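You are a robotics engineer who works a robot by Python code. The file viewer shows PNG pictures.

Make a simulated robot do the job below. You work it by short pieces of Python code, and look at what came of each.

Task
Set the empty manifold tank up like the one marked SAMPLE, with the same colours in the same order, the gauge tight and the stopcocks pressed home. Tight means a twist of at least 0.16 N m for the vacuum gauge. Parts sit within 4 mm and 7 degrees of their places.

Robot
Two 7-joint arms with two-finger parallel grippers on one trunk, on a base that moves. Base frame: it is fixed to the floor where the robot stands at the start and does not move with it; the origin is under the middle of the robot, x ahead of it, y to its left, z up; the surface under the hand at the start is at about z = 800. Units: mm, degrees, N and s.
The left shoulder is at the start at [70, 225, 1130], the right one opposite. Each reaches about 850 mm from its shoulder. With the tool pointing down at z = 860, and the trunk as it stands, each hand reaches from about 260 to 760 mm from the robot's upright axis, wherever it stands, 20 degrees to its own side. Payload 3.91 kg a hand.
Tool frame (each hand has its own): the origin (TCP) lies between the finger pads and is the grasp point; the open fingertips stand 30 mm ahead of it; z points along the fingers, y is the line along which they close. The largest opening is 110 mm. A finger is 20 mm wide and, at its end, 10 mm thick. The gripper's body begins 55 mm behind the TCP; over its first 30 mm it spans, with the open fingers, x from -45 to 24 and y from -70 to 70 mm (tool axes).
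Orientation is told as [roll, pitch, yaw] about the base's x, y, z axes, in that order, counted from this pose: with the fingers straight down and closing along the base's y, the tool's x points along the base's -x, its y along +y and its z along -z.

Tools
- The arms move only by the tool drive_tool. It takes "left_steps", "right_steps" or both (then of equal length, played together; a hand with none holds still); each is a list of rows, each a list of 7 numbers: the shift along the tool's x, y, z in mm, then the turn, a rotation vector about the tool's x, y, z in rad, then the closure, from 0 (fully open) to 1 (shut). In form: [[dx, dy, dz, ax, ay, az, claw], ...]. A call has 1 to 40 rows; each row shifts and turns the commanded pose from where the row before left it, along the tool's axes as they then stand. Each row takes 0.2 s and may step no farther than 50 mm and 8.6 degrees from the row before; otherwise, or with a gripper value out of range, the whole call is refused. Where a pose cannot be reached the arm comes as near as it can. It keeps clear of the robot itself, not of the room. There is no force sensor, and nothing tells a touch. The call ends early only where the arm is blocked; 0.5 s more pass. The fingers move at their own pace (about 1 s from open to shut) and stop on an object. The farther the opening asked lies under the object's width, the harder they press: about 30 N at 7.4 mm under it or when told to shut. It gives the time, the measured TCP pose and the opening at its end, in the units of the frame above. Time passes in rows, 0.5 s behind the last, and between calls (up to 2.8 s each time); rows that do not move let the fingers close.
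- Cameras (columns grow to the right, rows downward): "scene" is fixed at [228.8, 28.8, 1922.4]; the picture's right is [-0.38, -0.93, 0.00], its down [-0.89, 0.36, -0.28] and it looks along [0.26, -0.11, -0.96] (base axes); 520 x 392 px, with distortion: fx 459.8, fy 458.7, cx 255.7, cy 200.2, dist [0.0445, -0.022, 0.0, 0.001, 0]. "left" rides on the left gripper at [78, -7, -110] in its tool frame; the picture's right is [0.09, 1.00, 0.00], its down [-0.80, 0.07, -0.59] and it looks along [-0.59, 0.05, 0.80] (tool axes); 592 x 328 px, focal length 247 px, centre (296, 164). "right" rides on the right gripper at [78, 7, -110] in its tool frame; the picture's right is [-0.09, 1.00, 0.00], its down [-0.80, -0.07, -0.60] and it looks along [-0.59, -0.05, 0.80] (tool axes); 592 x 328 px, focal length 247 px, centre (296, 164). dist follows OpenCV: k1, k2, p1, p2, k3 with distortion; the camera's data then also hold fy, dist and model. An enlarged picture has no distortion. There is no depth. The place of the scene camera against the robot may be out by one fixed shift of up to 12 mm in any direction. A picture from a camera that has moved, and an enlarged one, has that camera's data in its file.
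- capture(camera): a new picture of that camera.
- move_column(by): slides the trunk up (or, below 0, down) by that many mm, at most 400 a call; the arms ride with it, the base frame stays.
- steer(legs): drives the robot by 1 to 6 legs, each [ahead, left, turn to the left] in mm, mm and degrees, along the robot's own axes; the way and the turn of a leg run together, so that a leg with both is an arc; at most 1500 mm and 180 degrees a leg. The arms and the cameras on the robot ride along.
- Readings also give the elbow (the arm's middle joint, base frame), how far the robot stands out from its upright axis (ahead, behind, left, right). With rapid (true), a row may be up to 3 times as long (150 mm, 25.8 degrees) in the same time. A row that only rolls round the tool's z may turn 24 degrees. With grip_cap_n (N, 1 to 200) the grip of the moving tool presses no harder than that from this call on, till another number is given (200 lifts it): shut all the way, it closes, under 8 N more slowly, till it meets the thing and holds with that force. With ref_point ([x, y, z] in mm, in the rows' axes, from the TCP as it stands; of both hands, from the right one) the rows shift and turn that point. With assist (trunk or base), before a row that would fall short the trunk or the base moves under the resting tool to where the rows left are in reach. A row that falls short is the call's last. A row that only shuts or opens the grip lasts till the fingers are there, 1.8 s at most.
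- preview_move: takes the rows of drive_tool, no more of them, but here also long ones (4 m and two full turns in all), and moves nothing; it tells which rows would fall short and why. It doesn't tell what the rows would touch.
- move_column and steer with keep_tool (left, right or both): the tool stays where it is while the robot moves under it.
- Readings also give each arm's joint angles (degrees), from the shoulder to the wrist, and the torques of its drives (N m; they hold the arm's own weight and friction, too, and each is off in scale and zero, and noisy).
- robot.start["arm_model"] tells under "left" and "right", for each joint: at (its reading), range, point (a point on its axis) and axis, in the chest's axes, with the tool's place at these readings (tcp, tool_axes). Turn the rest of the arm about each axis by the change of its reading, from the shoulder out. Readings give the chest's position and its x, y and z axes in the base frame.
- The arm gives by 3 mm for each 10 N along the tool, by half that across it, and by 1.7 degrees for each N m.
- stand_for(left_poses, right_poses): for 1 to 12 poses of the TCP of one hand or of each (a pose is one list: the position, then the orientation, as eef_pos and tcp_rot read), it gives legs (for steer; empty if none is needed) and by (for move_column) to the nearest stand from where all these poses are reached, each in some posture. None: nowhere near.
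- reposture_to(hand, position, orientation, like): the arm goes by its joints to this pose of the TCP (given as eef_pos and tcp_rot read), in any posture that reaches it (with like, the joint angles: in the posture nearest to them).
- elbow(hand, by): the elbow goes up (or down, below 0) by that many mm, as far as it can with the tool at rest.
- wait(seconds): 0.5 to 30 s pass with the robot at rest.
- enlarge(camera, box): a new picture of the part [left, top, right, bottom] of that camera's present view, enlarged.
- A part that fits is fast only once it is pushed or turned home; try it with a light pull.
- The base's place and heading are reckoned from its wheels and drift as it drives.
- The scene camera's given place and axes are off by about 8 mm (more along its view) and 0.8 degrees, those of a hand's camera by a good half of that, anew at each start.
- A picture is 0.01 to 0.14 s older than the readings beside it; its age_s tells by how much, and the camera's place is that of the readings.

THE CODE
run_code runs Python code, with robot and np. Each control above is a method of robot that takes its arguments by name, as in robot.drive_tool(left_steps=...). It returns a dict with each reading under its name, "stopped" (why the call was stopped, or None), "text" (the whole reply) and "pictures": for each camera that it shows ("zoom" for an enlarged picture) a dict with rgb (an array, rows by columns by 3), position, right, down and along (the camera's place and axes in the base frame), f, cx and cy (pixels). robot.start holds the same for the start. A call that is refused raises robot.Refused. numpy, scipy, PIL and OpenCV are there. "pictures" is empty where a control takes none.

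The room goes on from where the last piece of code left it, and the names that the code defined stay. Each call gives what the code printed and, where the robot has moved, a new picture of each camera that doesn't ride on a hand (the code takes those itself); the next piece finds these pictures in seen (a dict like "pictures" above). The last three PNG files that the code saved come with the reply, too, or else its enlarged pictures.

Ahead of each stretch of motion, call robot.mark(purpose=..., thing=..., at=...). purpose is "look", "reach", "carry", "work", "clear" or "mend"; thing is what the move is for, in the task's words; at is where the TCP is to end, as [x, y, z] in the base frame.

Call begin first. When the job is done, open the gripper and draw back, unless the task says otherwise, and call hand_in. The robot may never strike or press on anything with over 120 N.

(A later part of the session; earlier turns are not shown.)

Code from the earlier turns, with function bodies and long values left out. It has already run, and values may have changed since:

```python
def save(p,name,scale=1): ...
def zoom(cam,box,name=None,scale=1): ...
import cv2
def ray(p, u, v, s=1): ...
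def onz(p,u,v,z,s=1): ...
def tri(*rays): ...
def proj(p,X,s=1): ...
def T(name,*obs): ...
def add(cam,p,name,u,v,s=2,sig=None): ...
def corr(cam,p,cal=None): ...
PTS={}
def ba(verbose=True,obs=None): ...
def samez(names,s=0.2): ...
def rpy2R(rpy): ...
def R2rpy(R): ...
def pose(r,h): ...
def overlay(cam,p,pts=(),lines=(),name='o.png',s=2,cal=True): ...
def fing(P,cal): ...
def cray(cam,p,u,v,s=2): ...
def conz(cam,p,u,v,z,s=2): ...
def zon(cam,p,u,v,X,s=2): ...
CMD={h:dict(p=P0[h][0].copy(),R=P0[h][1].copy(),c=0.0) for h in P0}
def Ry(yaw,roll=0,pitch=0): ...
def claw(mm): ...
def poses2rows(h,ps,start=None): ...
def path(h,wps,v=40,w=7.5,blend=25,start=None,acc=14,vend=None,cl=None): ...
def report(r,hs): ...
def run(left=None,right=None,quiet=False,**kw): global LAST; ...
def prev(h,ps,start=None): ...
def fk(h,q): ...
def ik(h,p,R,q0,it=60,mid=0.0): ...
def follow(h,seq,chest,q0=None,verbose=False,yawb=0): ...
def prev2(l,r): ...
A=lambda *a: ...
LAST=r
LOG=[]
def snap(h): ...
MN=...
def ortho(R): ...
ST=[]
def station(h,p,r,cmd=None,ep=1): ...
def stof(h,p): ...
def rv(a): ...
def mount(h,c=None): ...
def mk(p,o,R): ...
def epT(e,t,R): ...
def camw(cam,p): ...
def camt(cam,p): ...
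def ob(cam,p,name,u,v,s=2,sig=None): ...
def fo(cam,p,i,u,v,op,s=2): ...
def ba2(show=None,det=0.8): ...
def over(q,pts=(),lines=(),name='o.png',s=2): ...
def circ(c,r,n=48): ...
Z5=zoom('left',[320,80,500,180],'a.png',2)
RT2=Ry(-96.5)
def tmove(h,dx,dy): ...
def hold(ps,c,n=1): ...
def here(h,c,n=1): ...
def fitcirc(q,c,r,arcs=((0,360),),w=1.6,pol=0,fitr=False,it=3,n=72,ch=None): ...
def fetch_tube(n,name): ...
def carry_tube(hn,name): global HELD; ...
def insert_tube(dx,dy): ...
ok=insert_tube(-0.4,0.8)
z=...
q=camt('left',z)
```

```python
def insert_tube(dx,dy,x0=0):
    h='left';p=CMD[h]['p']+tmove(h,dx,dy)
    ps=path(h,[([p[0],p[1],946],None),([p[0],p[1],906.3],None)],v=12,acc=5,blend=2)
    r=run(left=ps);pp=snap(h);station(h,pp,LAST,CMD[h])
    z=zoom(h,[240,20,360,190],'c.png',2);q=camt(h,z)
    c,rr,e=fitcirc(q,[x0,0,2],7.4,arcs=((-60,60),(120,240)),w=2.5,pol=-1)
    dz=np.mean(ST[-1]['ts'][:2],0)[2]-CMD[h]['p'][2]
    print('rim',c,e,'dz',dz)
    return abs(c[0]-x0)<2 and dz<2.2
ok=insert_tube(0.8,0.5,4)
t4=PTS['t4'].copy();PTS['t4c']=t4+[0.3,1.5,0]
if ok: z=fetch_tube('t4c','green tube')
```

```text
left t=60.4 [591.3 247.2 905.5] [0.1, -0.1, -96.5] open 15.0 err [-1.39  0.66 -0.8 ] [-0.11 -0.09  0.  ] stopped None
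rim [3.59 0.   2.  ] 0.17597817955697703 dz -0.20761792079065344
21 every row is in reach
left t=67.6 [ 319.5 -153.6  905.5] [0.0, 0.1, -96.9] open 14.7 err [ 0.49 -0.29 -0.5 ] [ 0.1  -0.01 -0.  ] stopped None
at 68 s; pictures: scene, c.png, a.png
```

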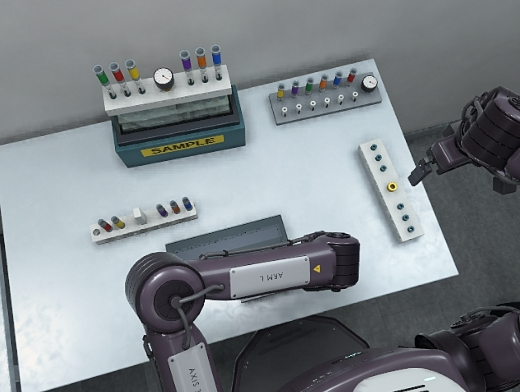

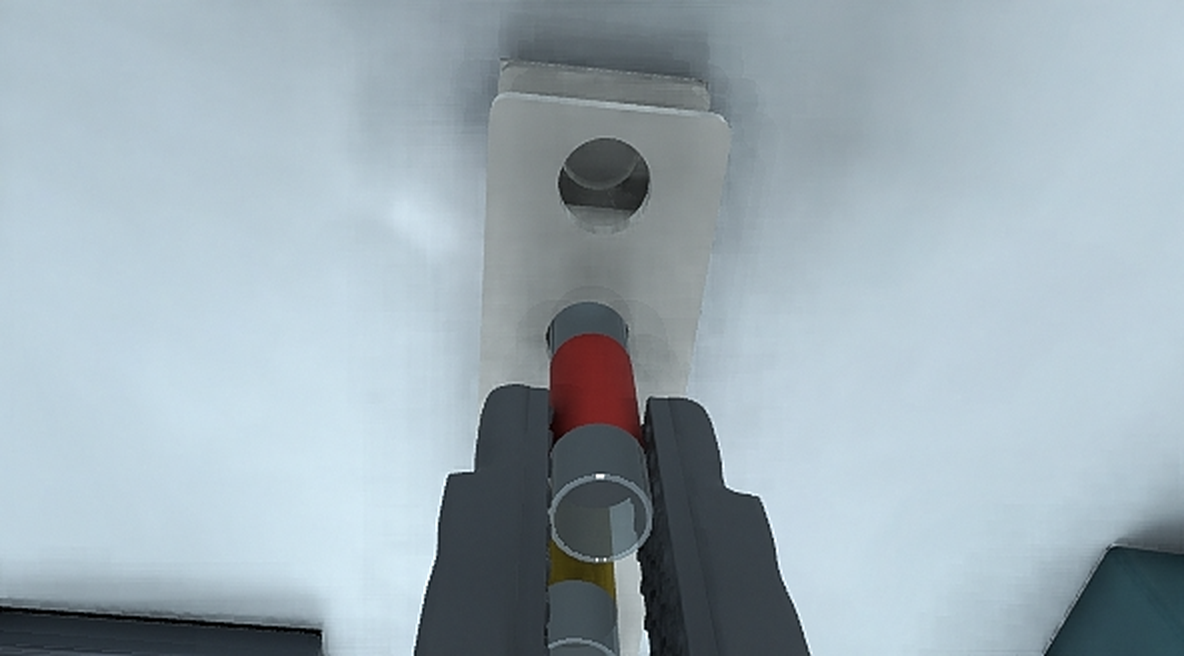

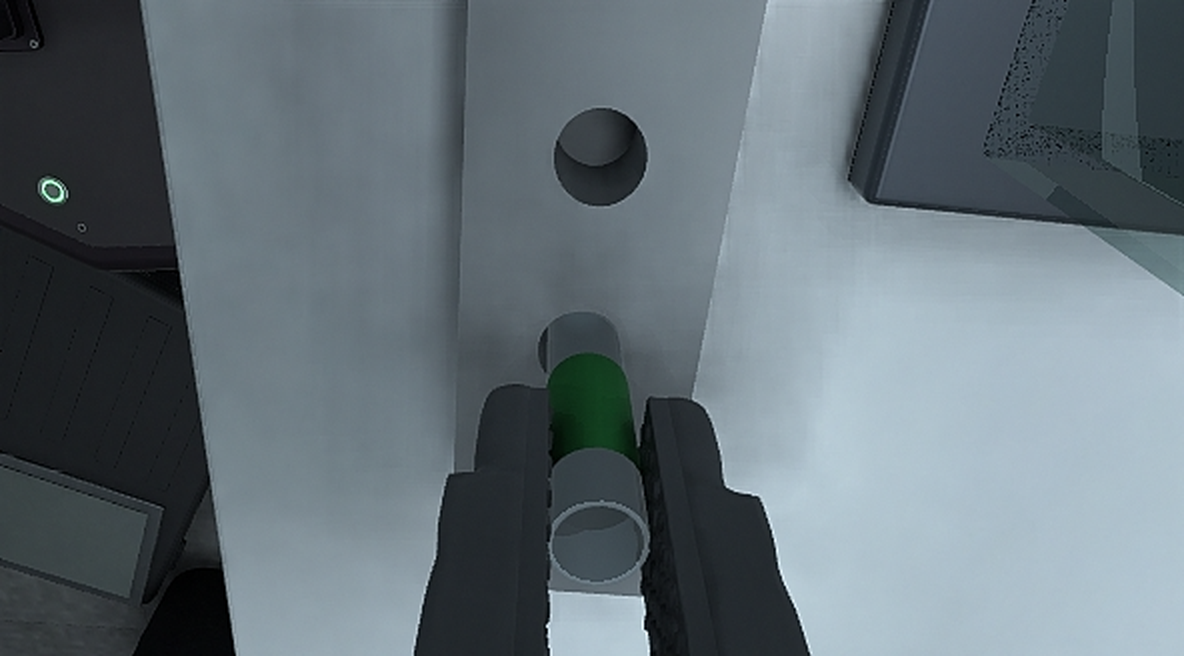

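```python
h='left';HELD='green tube';tg=PTS['h0']+np.array([0.5,0.5,0]);tg[2]=950
robot.mark(purpose='carry',thing=HELD,at=[float(tg[0]),float(tg[1]),906.])
p=CMD[h]['p']+tmove(h,0,-1.1)
ps=path(h,[([p[0],p[1],912],None),([p[0],p[1],1046],None),([tg[0],tg[1],1046],RT2),(tg,None)],v=42,blend=35)
t=prev(h,ps);print(len(ps),t)
if 'every row' in t:
    run(left=ps);p=snap(h);station(h,p,LAST,CMD[h])
    z=zoom(h,[250,60,350,150]);q=camt(h,z)
    c,r,e=fitcirc(q,[0,0,110],8.4,arcs=((-75,75),),w=2.5,pol=1);print('hole in tool',c,r,e)
    over(q,lines=[circ(c,8.4),circ([0,0,94.5],7.7)],name='b.png')
```

```text
21 every row is in reach
left t=72.9 [593.5 279.5 949.7] [-0.2, -0.1, -96.5] open 14.7 err [-2.29 -0.15 -0.3 ] [-0.08  0.21 -0.  ] stopped None
hole in tool [  0.11   1.16 110.  ] 8.4 0.024914583097113585
at 73 s; pictures: scene, b.png
```

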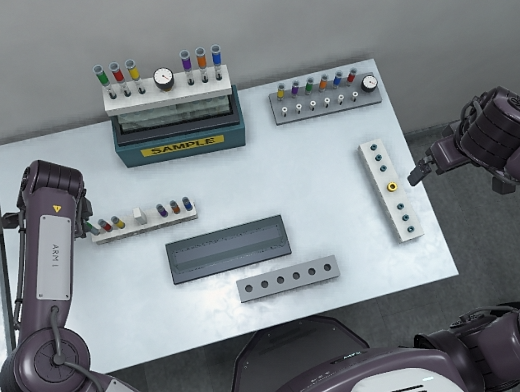

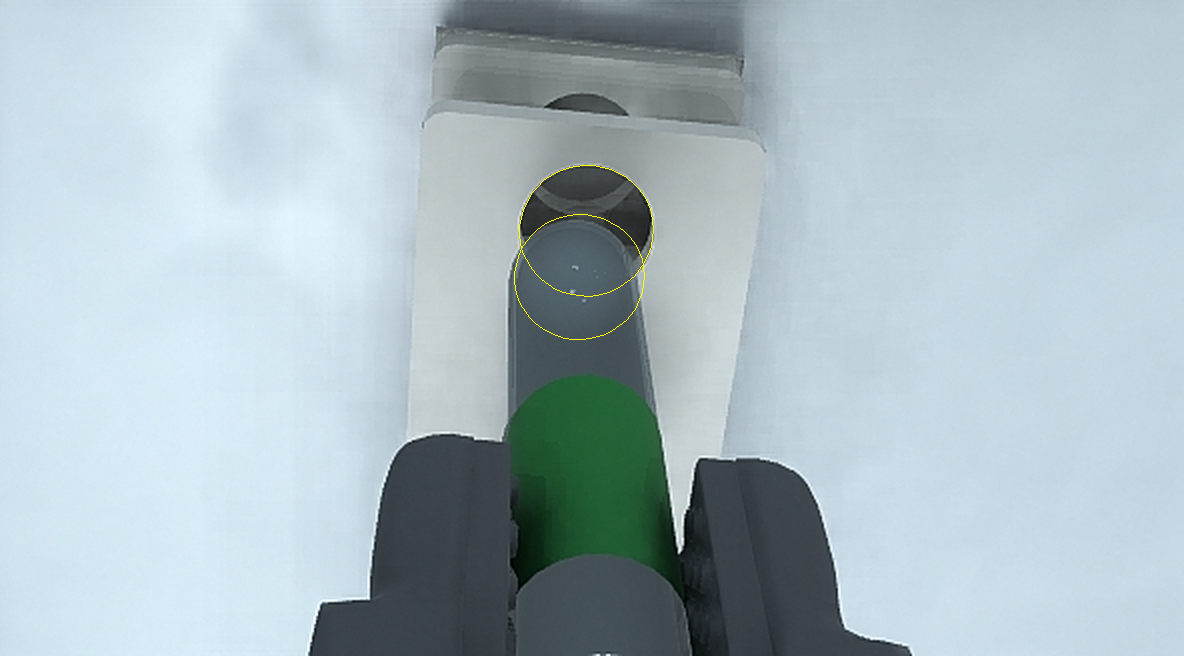

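```python
q=camt('left',z)
print('top plate',[onz(q,*uv,110,2) for uv in[(422,140),(408,420),(765,165),(728,420),(450,111),(740,138)]])
print('bottom',[onz(q,*uv,149.5,2) for uv in[(437,27),(743,55)]])
ZT0=zoom('scene',[158,205,298,295],'a.png',2)
ok=insert_tube(1.1,1.8,-0.8)
ZT1=zoom('left',[0,120,260,300],'b.png',2)
```

```text
top plate [array([  9.66, -20.01, 110.  ]), array([-27.66, -19.99, 110.  ]), array([ 10.54,  22.15, 110.  ]), array([-23.73,  22.75, 110.  ]), array([ 13.44, -16.82, 110.  ]), array([ 13.51,  18.58, 110.  ])]
bottom [array([ 12.92, -20.16, 149.5 ]), array([ 13.2 ,  22.65, 149.5 ])]
left t=74.4 [595.5 280.7 905.3] [0.1, -0.3, -96.5] open 14.7 err [-2.2   0.16 -1.  ] [-0.31 -0.07  0.  ] stopped None
rim [-1.07 -0.13  2.  ] 0.1621587795941526 dz -0.9131698691551264
at 74 s; pictures: scene, a.png, c.png, b.png
```

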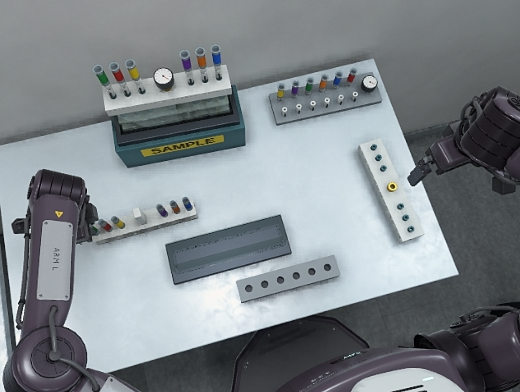

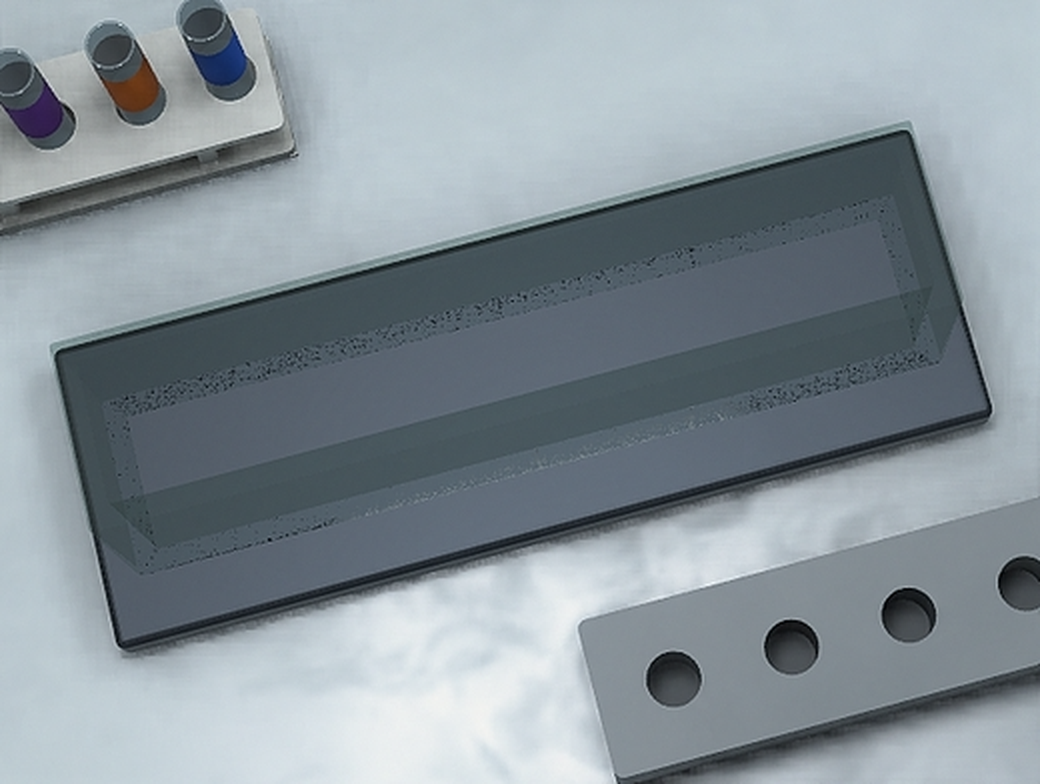

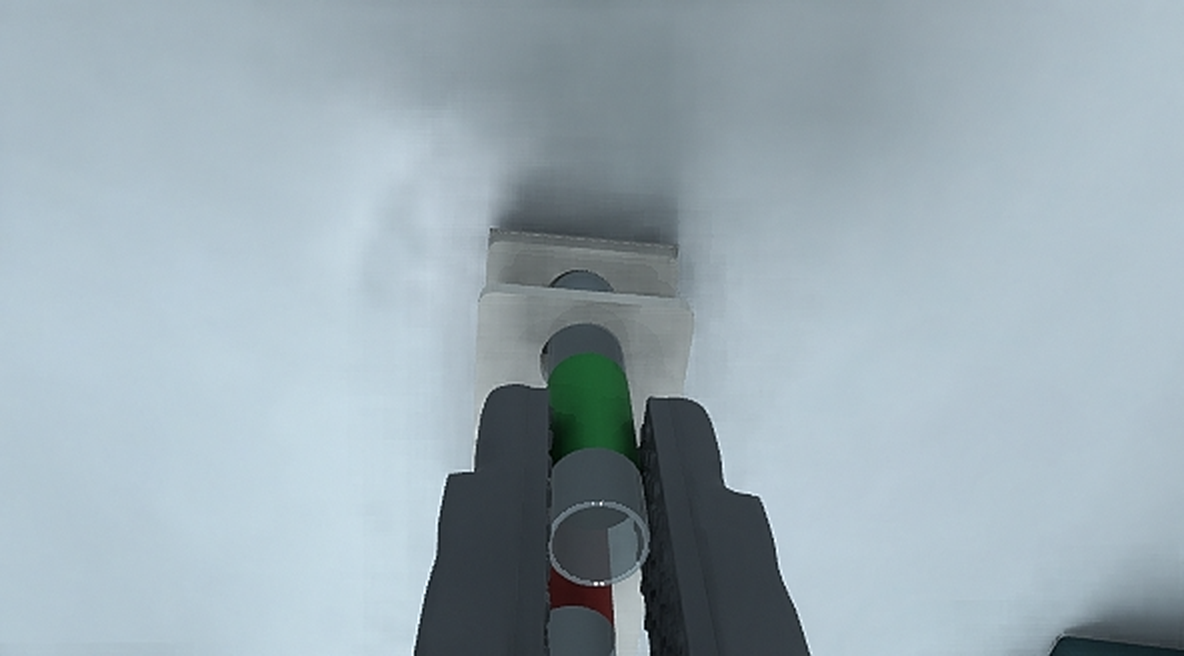

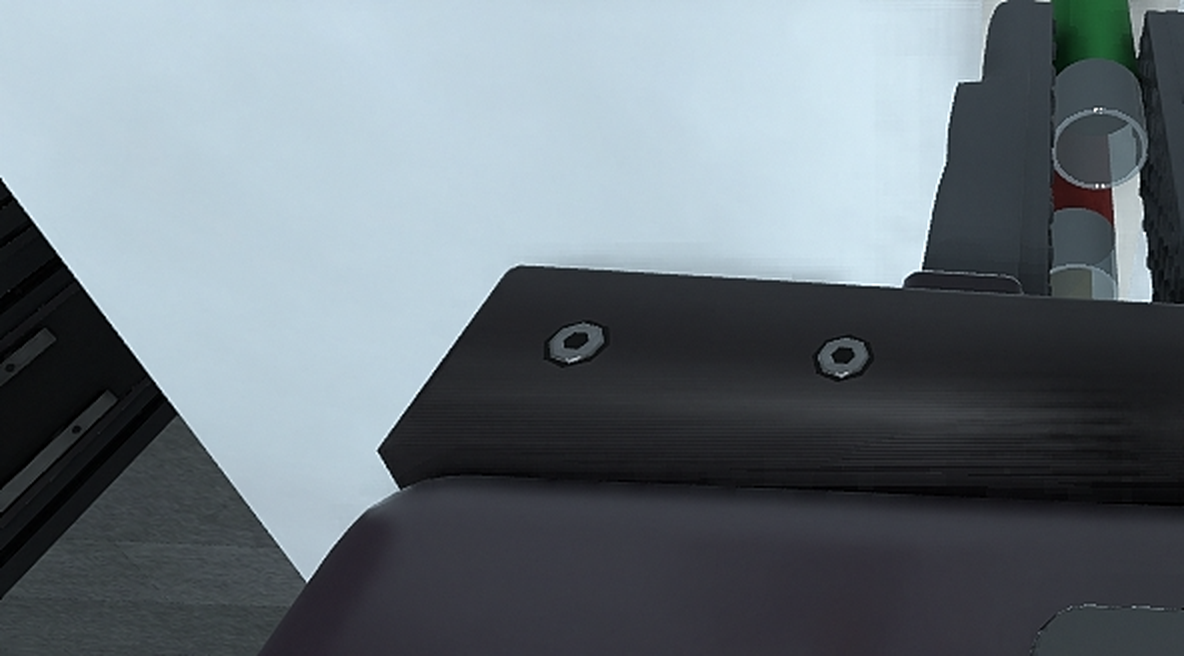

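```python
q=camw('left',Z5)
G={}
for n,uv,zz in [('foot out NR',(259,243),815),('foot out FR',(579,270),815),('foot in NR',(306,213),815),('foot in FR',(553,232),815),('top out NR',(418,562),910.3),('top out FR',(843,597),910.3),('top in NR',(488,519),910.3)]:
    G[n]=onz(q,*uv,zz,2);print(n,G[n])
q=camw('scene',ZT0)
for n,uv,zz in [('foot out FL',(104,401),815),('foot out FR',(893,195),815),('foot out NR',(939,363),815),('foot out NL',(141,576),815),('foot in FL',(129,418),815),('foot in FR',(878,222),815),('foot in NR',(912,346),815),('foot in NL',(157,548),815),('top out FL',(49,344),910.3),('top out FR',(911,121),910.3),('top in NR',(932,285),910.3),('top in NL',(110,503),910.3)]:
    G['s'+n]=onz(q,*uv,zz,2);print(n,G['s'+n])
print(PTS['gFL'],PTS['gFR'],np.degrees(np.arctan2(*(PTS['gFL']-PTS['gFR'])[:2])),np.degrees(np.arctan2(*(PTS['h0']-PTS['h5'])[:2])))
```

```text
foot out NR [ 401.51 -124.22  815.  ]
foot out FR [ 459.68 -130.81  815.  ]
foot in NR [ 408.97 -118.69  815.  ]
foot in FR [ 453.2  -123.29  815.  ]
top out NR [ 400.98 -123.39  910.3 ]
top out FR [ 458.31 -130.65  910.3 ]
top in NR [ 408.56 -116.81  910.3 ]
foot out FL [490.91 132.13 815.  ]
foot out FR [ 458.32 -131.03  815.  ]
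foot out NR [ 401.01 -122.98  815.  ]
foot out NL [433.24 139.73 815.  ]
foot in FL [482.64 126.49 815.  ]
foot in FR [ 451.76 -122.9   815.  ]
foot in NR [ 409.47 -117.04  815.  ]
foot in NL [439.73 132.06 815.  ]
top out FL [490.7  132.88 910.3 ]
top out FR [ 457.88 -130.91  910.3 ]
top in NR [ 408.86 -116.87  910.3 ]
top in NL [439.27 131.69 910.3 ]
[490.69 133.07 910.49] [ 458.17 -130.44  910.5 ] 7.034198648186018 6.340869810877815
at 74 s; pictures: none, as the robot has not moved
```

```python
h='left';p=CMD[h]['p'].copy()
robot.mark(purpose='clear',thing='green tube',at=[float(p[0]),float(p[1]),960.])
run(left=here(h,claw(36)),quiet=True)
RC0=np.mean([PTS[f'h{i}'] for i in range(6)],0);print(RC0)
tg=np.array([RC0[0]+0.8,RC0[1]-0.3,905.]);RR=Ry(-6.5)
robot.mark(purpose='reach',thing='tube rack',at=list(map(float,tg)))
ps=path(h,[([p[0],p[1],968],None),([tg[0],tg[1],968],RR),(tg,None)],v=32,w=8.2,blend=20,acc=12)
ps=hold(ps,ps[-1][2]);ps=hold(ps,1.0)
t=prev(h,ps);print(len(ps),t)
if 'every row' in t:
    r=run(left=ps,grip_cap_n=30);L6=snap(h);station(h,L6,LAST,CMD[h])
    save(L6,'a.png',2)
    ZR1=zoom(h,[100,60,300,200],'b.png',2);ZR2=zoom(h,[300,70,500,210],'c.png',2)
```

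```text
[582.87 167.9  839.67]
19 every row is in reach
left t=79.9 [583.4 166.9 902.6] [-0.1, -0.3, -6.1] open 15.9 err [-0.27 -0.7  -2.4 ] [-0.13 -0.29  0.4 ] stopped None
at 80 s; pictures: scene, a.png, b.png, c.png
```

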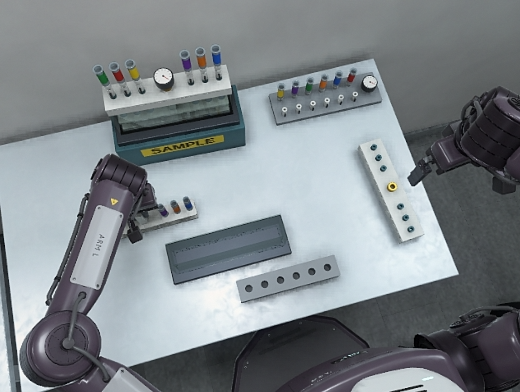

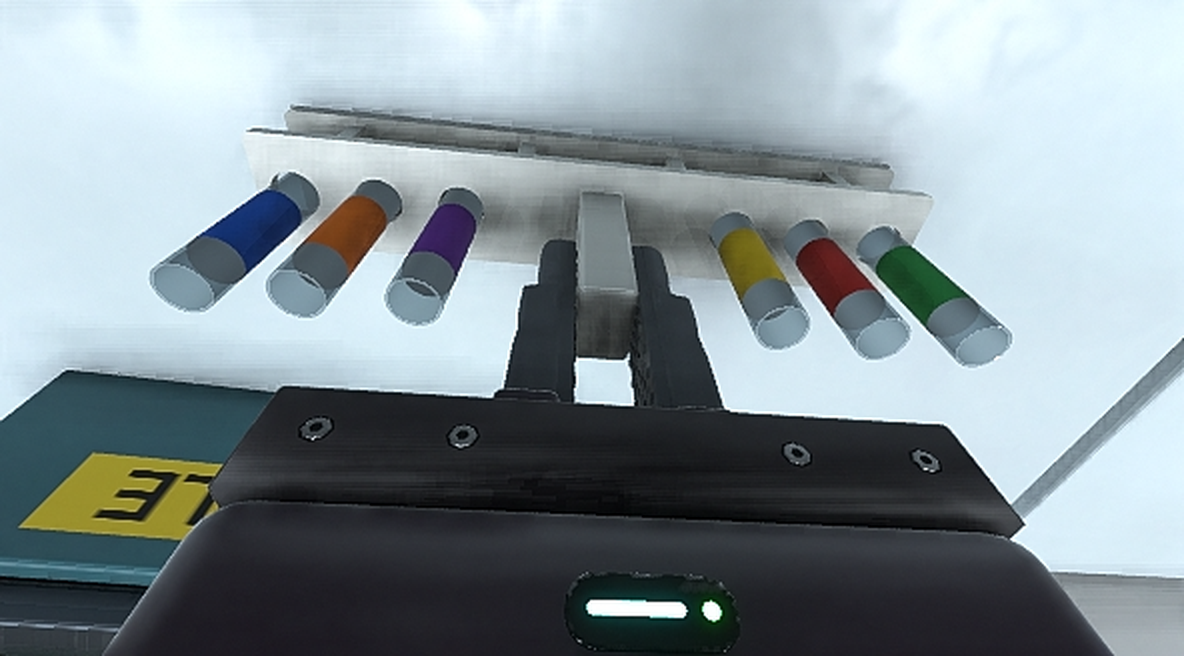

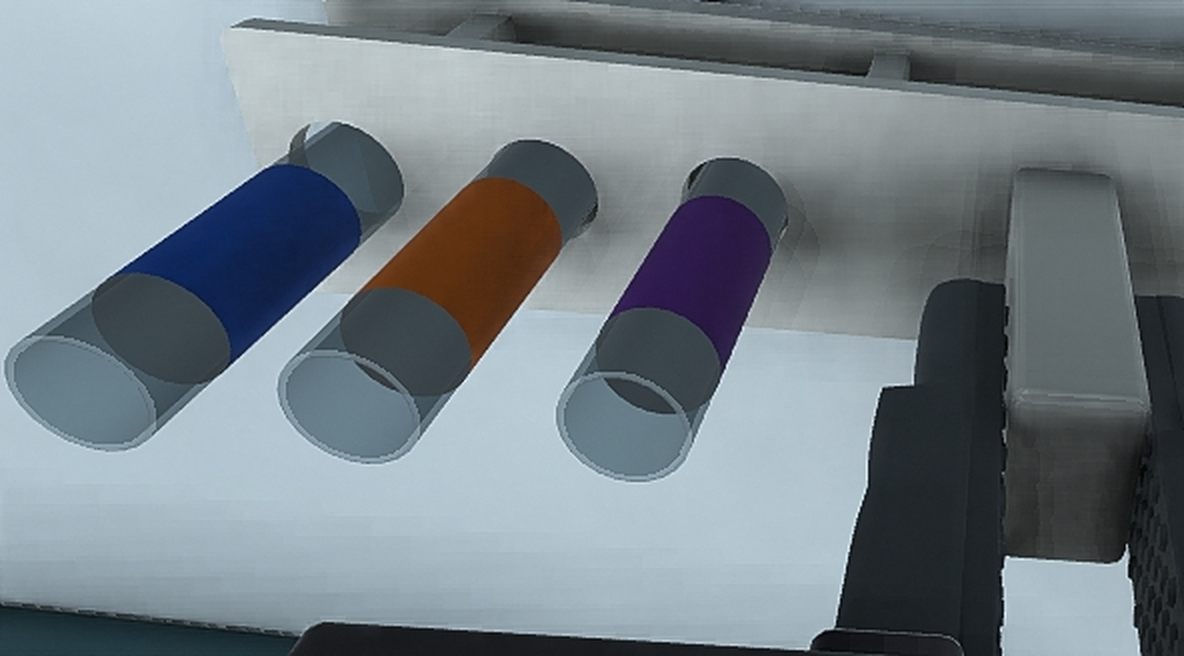

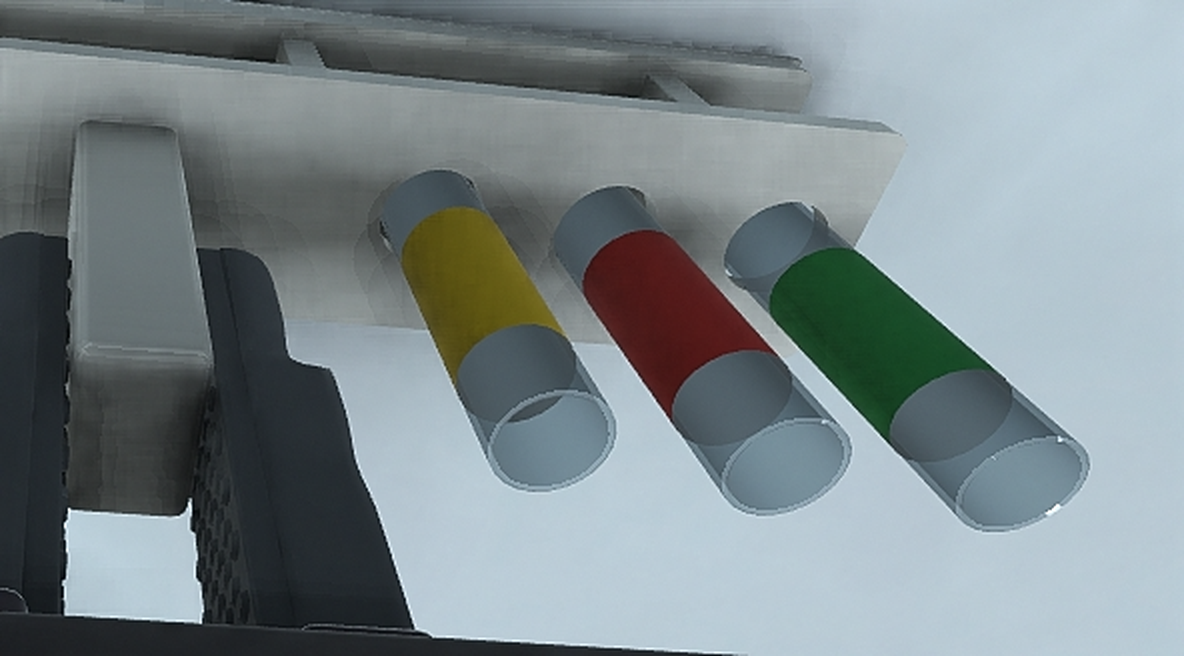

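```python
h='left';p=CMD[h]['p'].copy()
TC=np.array([445.9,4.7,910.5])
robot.mark(purpose='carry',thing='tube rack',at=[446.,4.7,920.])
tg=np.array([TC[0]+0.8,TC[1]+0.5,1023.])
ps=path(h,[([p[0],p[1],1045],None),([tg[0],tg[1],1045],Ry(-7.2)),(tg,None)],v=28,blend=45,acc=9)
t=prev(h,ps);print(len(ps),t)
if 'every row' in t:
    r=run(left=ps);L7=snap(h);station(h,L7,LAST,CMD[h])
    save(L7,'a.png',2)
    ZR1=zoom(h,[105,5,265,125],'b.png',2);ZR2=zoom(h,[340,30,500,150],'c.png',2)
```

```text
16 every row is in reach
left t=84.1 [ 446.5    4.3 1023.7] [-0.1, -0.2, -7.0] open 15.9 err [-0.2 -0.9  0.7] [-0.12 -0.19  0.2 ] stopped None
at 84 s; pictures: scene, a.png, b.png, c.png
```

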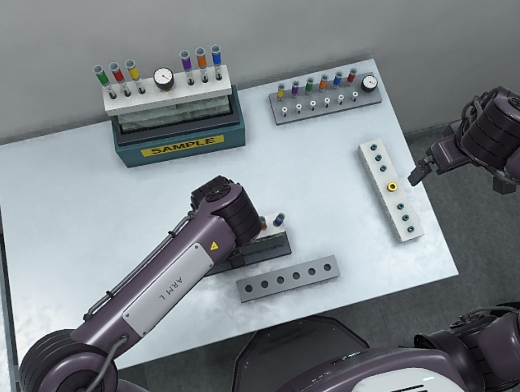

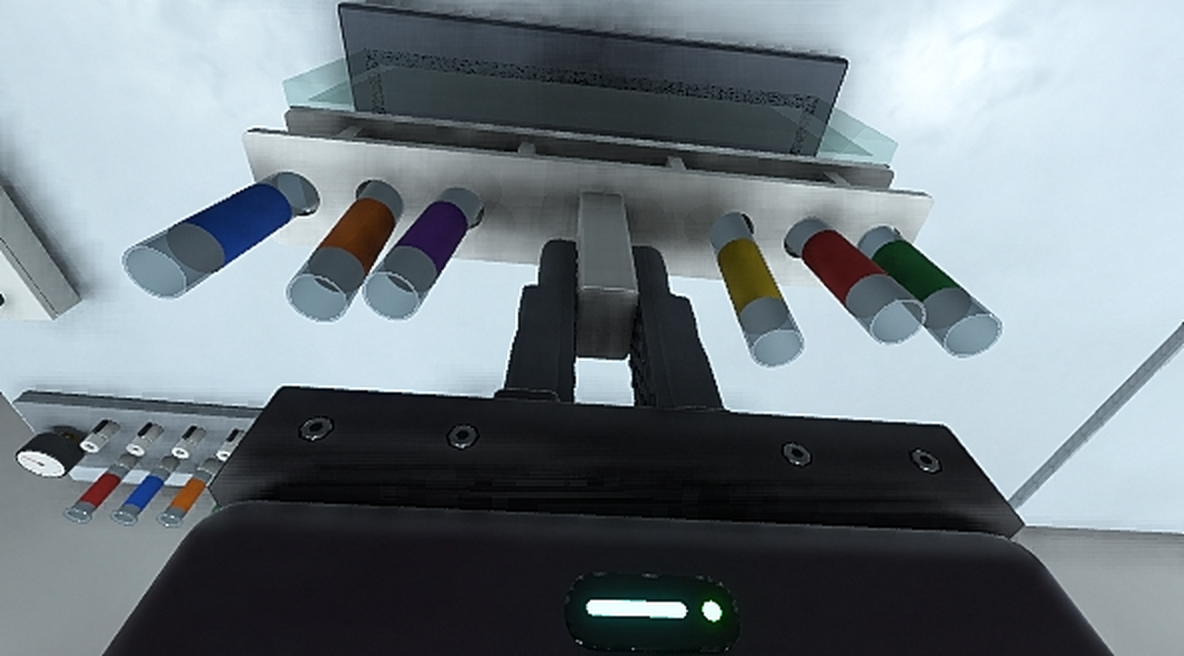

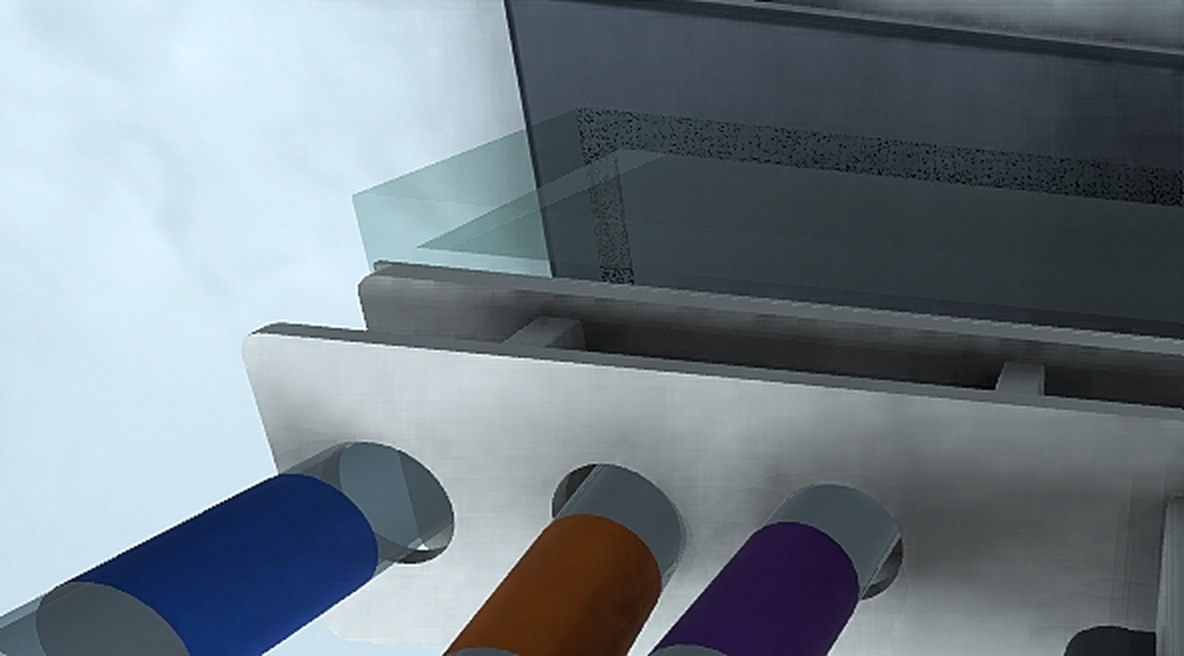

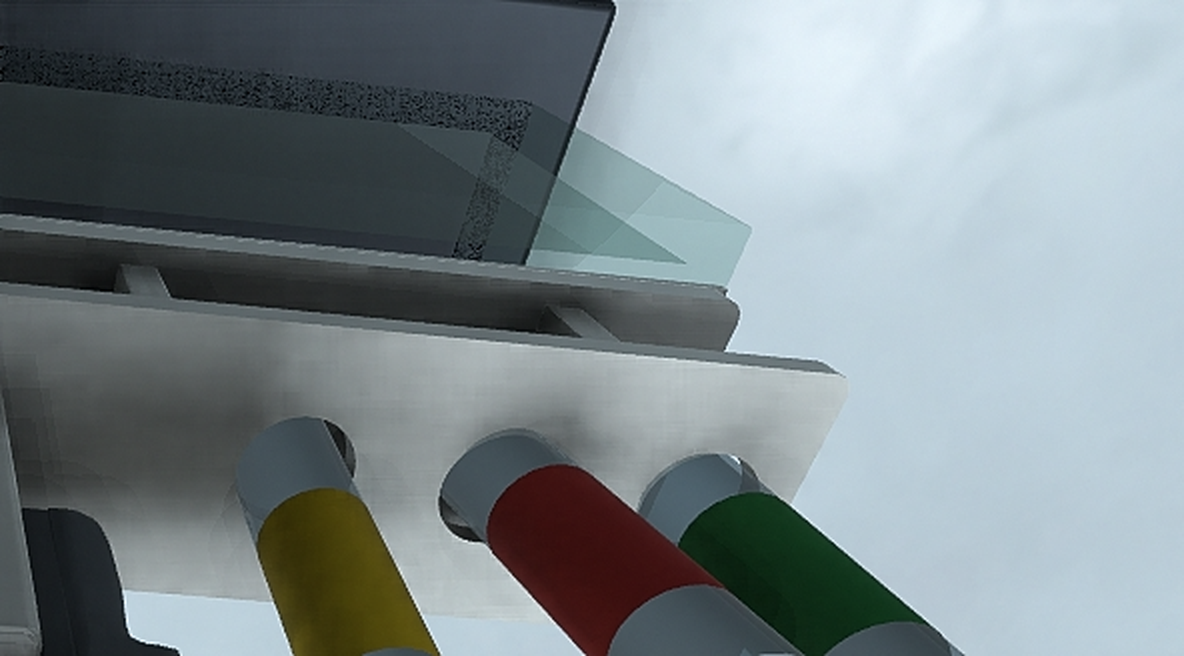

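```python
ZA=zoom('left',[125,20,205,80],'a.png',2);ZB=zoom('left',[395,45,475,105],'b.png',2)
q1,q2=camt('left',ZR1),camt('left',ZR2)
def pair(a,b,L,qa,qb):
    # depth from known length, assuming equal z in the tool frame
    f=lambda z:np.linalg.norm(onz(qa,*a,z,2)-onz(qb,*b,z,2))-L
    from scipy.optimize import brentq
    z=brentq(f,-50,400);A_,B_=onz(qa,*a,z,2),onz(qb,*b,z,2);return A_,B_
print('inner',pair((416,246),(686,264),251.3,q1,q2))
print('outer',pair((352,195),(752,227),265.3,q1,q2))
print('foot outer',pair((577,107),(532,101),265.3,q1,q2))
print('rack bottom',pair((377,260),(724,287),250,q1,q2))
```

```text
inner (array([  22.72, -125.71,  115.19]), array([ 22.52, 125.59, 115.19]))
outer (array([  29.57, -132.61,  113.37]), array([ 29.74, 132.69, 113.37]))
foot outer (array([  30.02, -132.78,  207.89]), array([ 30.18, 132.52, 207.89]))
rack bottom (array([  23.62, -125.02,  101.62]), array([ 23.01, 124.98, 101.62]))
at 84 s; pictures: a.png, b.png
```

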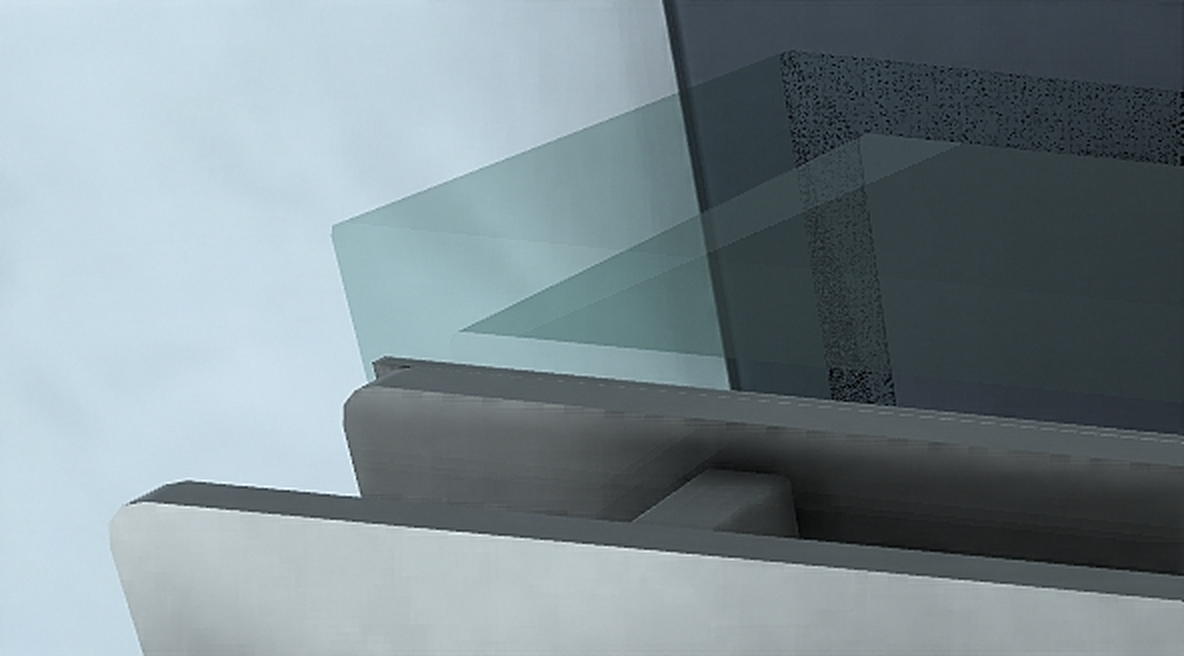

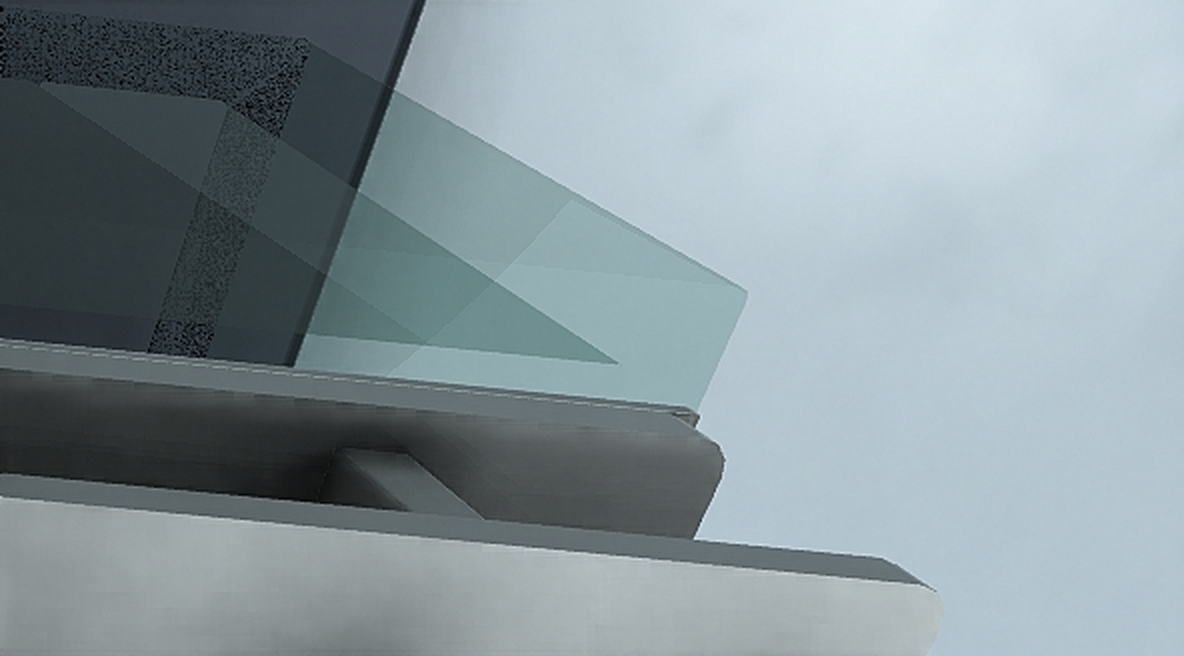

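```python
qa,qb=camt('left',ZA),camt('left',ZB)
print(ST[-2]['ts'],ST[-1]['ts'])
print('foot outer',pair((783,50),(309,39),265.3,qa,qb))
for z in(207,208,209): print(z,'foot inner',onz(qa,863,133,z,2),onz(qb,227,101,z,2))
print('top outer',pair((330,227),(749,290),265.3,qa,qb))
for z in(112,113,114): print(z,'top inner',onz(qa,457,331,z,2),onz(qb,621,364,z,2))
for z in(101.6,103,104): print(z,'rack bottom',onz(qa,385,356,z,2),onz(qb,688,407,z,2))
for z in(62,63,64,65): print(z,'plate near',onz(qa,150,503,z,2),onz(qb,900,584,z,2),'ends',onz(qa,143,650,z,2)[1],onz(qb,932,650,z,2)[1],'far',onz(q1,400,645,z,2),onz(q2,480,616,z,2))
for z in(63,64,65):
    print(z,fitcirc(q1,[1.5,-112,z],8.4,arcs=((-60,150),),w=2,pol=1),fitcirc(q2,[1,82,z],8.4,arcs=((-150,40),),w=2,pol=1),fitcirc(q2,[1,112,z],8.4,arcs=((-110,40),),w=2,pol=1))
```

```text
[array([583.4, 166.9, 902.6]), array([584.96, 166.89, 905.34]), array([583.67, 167.6 , 905.  ])] [array([ 446.5,    4.3, 1023.7]), array([ 445.57,    5.58, 1023.39]), array([ 446.7,    5.2, 1023. ])]
foot outer (array([  30.03, -132.56,  207.98]), array([ 30.06, 132.74, 207.98]))
207 foot inner [  23.2 -125.2  207. ] [ 23.19 125.53 207.  ]
208 foot inner [  23.02 -125.55  208.  ] [ 23.02 125.96 208.  ]
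209 foot inner [  22.84 -125.91  209.  ] [ 22.84 126.39 209.  ]
top outer (array([  29.53, -132.6 ,  113.23]), array([ 29.77, 132.7 , 113.23]))
112 top inner [  23.29 -124.29  112.  ] [ 23.35 124.09 112.  ]
113 top inner [  23.04 -124.79  113.  ] [ 23.1 124.7 113. ]
114 top inner [  22.78 -125.29  114.  ] [ 22.84 125.31 114.  ]
101.6 rack bottom [  23.66 -124.7   101.6 ] [ 23.2  124.56 101.6 ]
103 rack bottom [  23.29 -125.44  103.  ] [ 22.83 125.46 103.  ]
104 rack bottom [  23.03 -125.96  104.  ] [ 22.57 126.1  104.  ]
62 plate near [  24.01 -120.23   62.  ] [ 23.54 118.88  62.  ] ends -123.40973374504232 123.39664842922456 far [ -17.81 -113.91   62.  ] [-17.58  85.02  62.  ]
63 plate near [  23.69 -120.85   63.  ] [ 23.22 119.63  63.  ] ends -124.0501584452091 124.174569852982 far [ -18.36 -114.49   63.  ] [-18.13  85.58  63.  ]
64 plate near [  23.37 -121.47   64.  ] [ 22.9  120.39  64.  ] ends -124.6905831453759 124.95249127673945 far [ -18.92 -115.08   64.  ] [-18.69  86.13  64.  ]
65 plate near [  23.05 -122.09   65.  ] [ 22.58 121.14  65.  ] ends -125.33100784554269 125.73041270049693 far [ -19.48 -115.66   65.  ] [-19.25  86.69  65.  ]
63 (array([   2.68, -111.03,   63.  ]), 8.4, 0.06852185070323635) (array([ 2.68, 81.11, 63.  ]), 8.4, 0.2554118337021416) (array([  2.5 , 110.12,  63.  ]), 8.4, 0.11985029178809636)
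64 (array([   2.26, -111.54,   64.  ]), 8.4, 0.06337680799198875) (array([ 2.07, 81.61, 64.  ]), 8.4, 0.13482210314182996) (array([  2.09, 110.87,  64.  ]), 8.4, 0.14243930190252652)
65 (array([   1.84, -112.06,   65.  ]), 8.4, 0.09116553526890403) (array([ 2.3 , 82.12, 65.  ]), 8.4, 0.1869742050632457) (array([  1.72, 111.57,  65.  ]), 8.4, 0.1433801839277029)
at 84 s; pictures: none, as the robot has not moved
```

```python
h='left';p=CMD[h]['p']+tmove(h,-0.6,-0.15)
ps=path(h,[([p[0],p[1],1019],None),([p[0],p[1],1010.5],None)],v=4,acc=3,blend=1)
r=run(left=ps);L8=snap(h);station(h,L8,LAST,CMD[h]);print(ST[-1]['ts'],r['left_joint torques'])
ZA=zoom('left',[125,20,205,80],'a.png',2);ZB=zoom('left',[395,45,475,105],'b.png',2)
```

```text
left t=85.1 [ 447.2    5.2 1010.5] [-0.1, -0.2, -7.0] open 15.9 err [-0.08  0.22  0.  ] [-0.12 -0.19  0.2 ] stopped None
[array([ 447.2,    5.2, 1010.5]), array([ 446.19,    3.16, 1010.48]), array([ 447.28,    4.98, 1010.5 ])] [15.91, 0.99, 7.11, -3.95, 0.07, 0.01, 0.11]
at 85 s; pictures: scene, a.png, b.png
```

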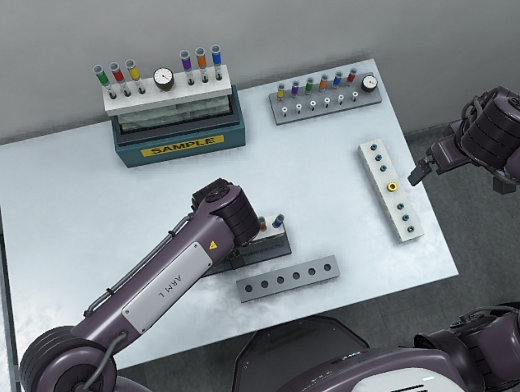

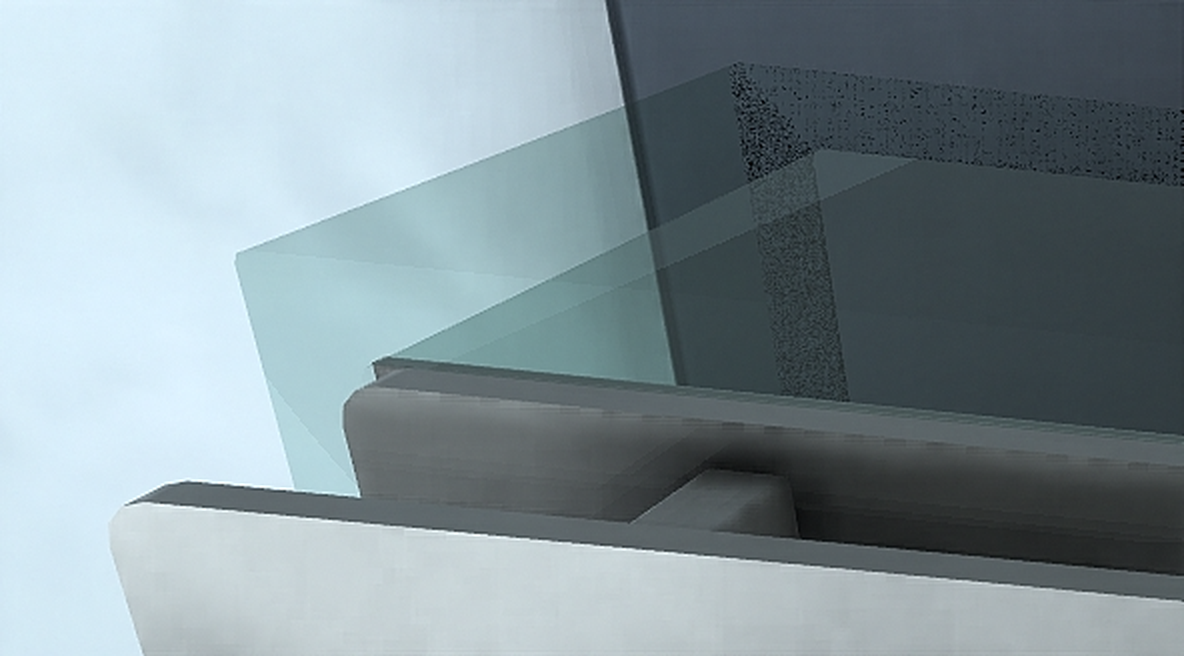

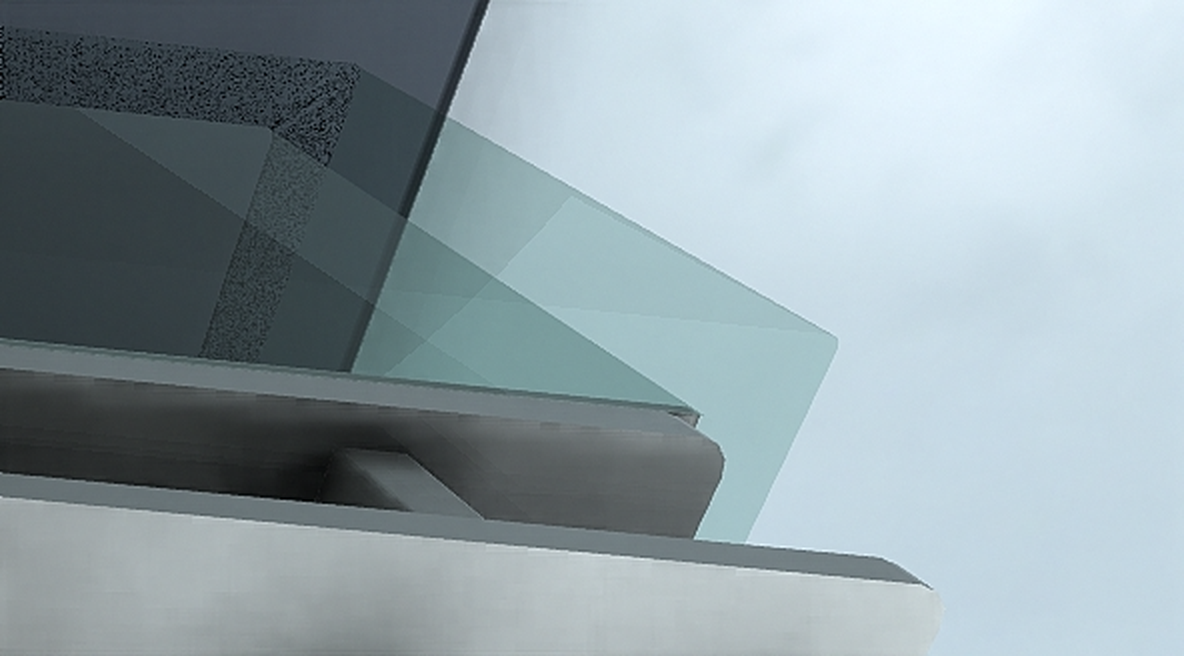

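```python
qa,qb=camt('left',ZA),camt('left',ZB)
print('top outer',pair((234,255),(839,337),265.3,qa,qb),'foot',pair((732,62),(359,63),265.3,qa,qb))
h='left';p=CMD[h]['p']+tmove(h,-0.1,0)
ps=path(h,[([p[0],p[1],971],None)],v=8,acc=4)
r=run(left=ps);L8=snap(h);station(h,L8,LAST,CMD[h]);print(ST[-1]['ts'],r['left_joint torques'])
dz=np.mean(ST[-1]['ts'][:2],0)[2]-971
ZA=zoom('left',[60,10,260,150],'a.png',2)
if dz<2.0:
    ps=path(h,[([p[0],p[1],918.5],None)],v=11,acc=4)
    r=run(left=ps);L8=snap(h);station(h,L8,LAST,CMD[h]);print(ST[-1]['ts'],r['left_joint torques'])
save(L8,'b.png',2)
```

```text
top outer (array([  30.01, -132.62,   99.76]), array([ 29.99, 132.68,  99.76])) foot (array([  30.6 , -132.6 ,  194.31]), array([ 30.4 , 132.7 , 194.31]))
left t=86.8 [445.9   4.2 970.4] [-0.1, -0.1, -7.0] open 15.9 err [-1.48 -0.76 -0.6 ] [-0.11 -0.09  0.2 ] stopped None
[array([445.9,   4.2, 970.4]), array([447.13,   3.36, 970.25]), array([447.38,   4.96, 971.  ])] [16.62, 0.27, 7.41, -3.72, 0.24, -0.03, 0.08]
left t=88.7 [445.8   4.8 922.4] [0.0, -0.2, -7.0] open 15.9 err [-1.58 -0.16  3.9 ] [-0.02 -0.2   0.2 ] stopped None
[array([445.8,   4.8, 922.4]), array([446.61,   4.3 , 921.58]), array([447.38,   4.96, 918.5 ])] [14.18, -0.27, 5.66, -2.31, 0.14, -0.26, 0.13]
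at 89 s; pictures: scene, a.png, b.png
```

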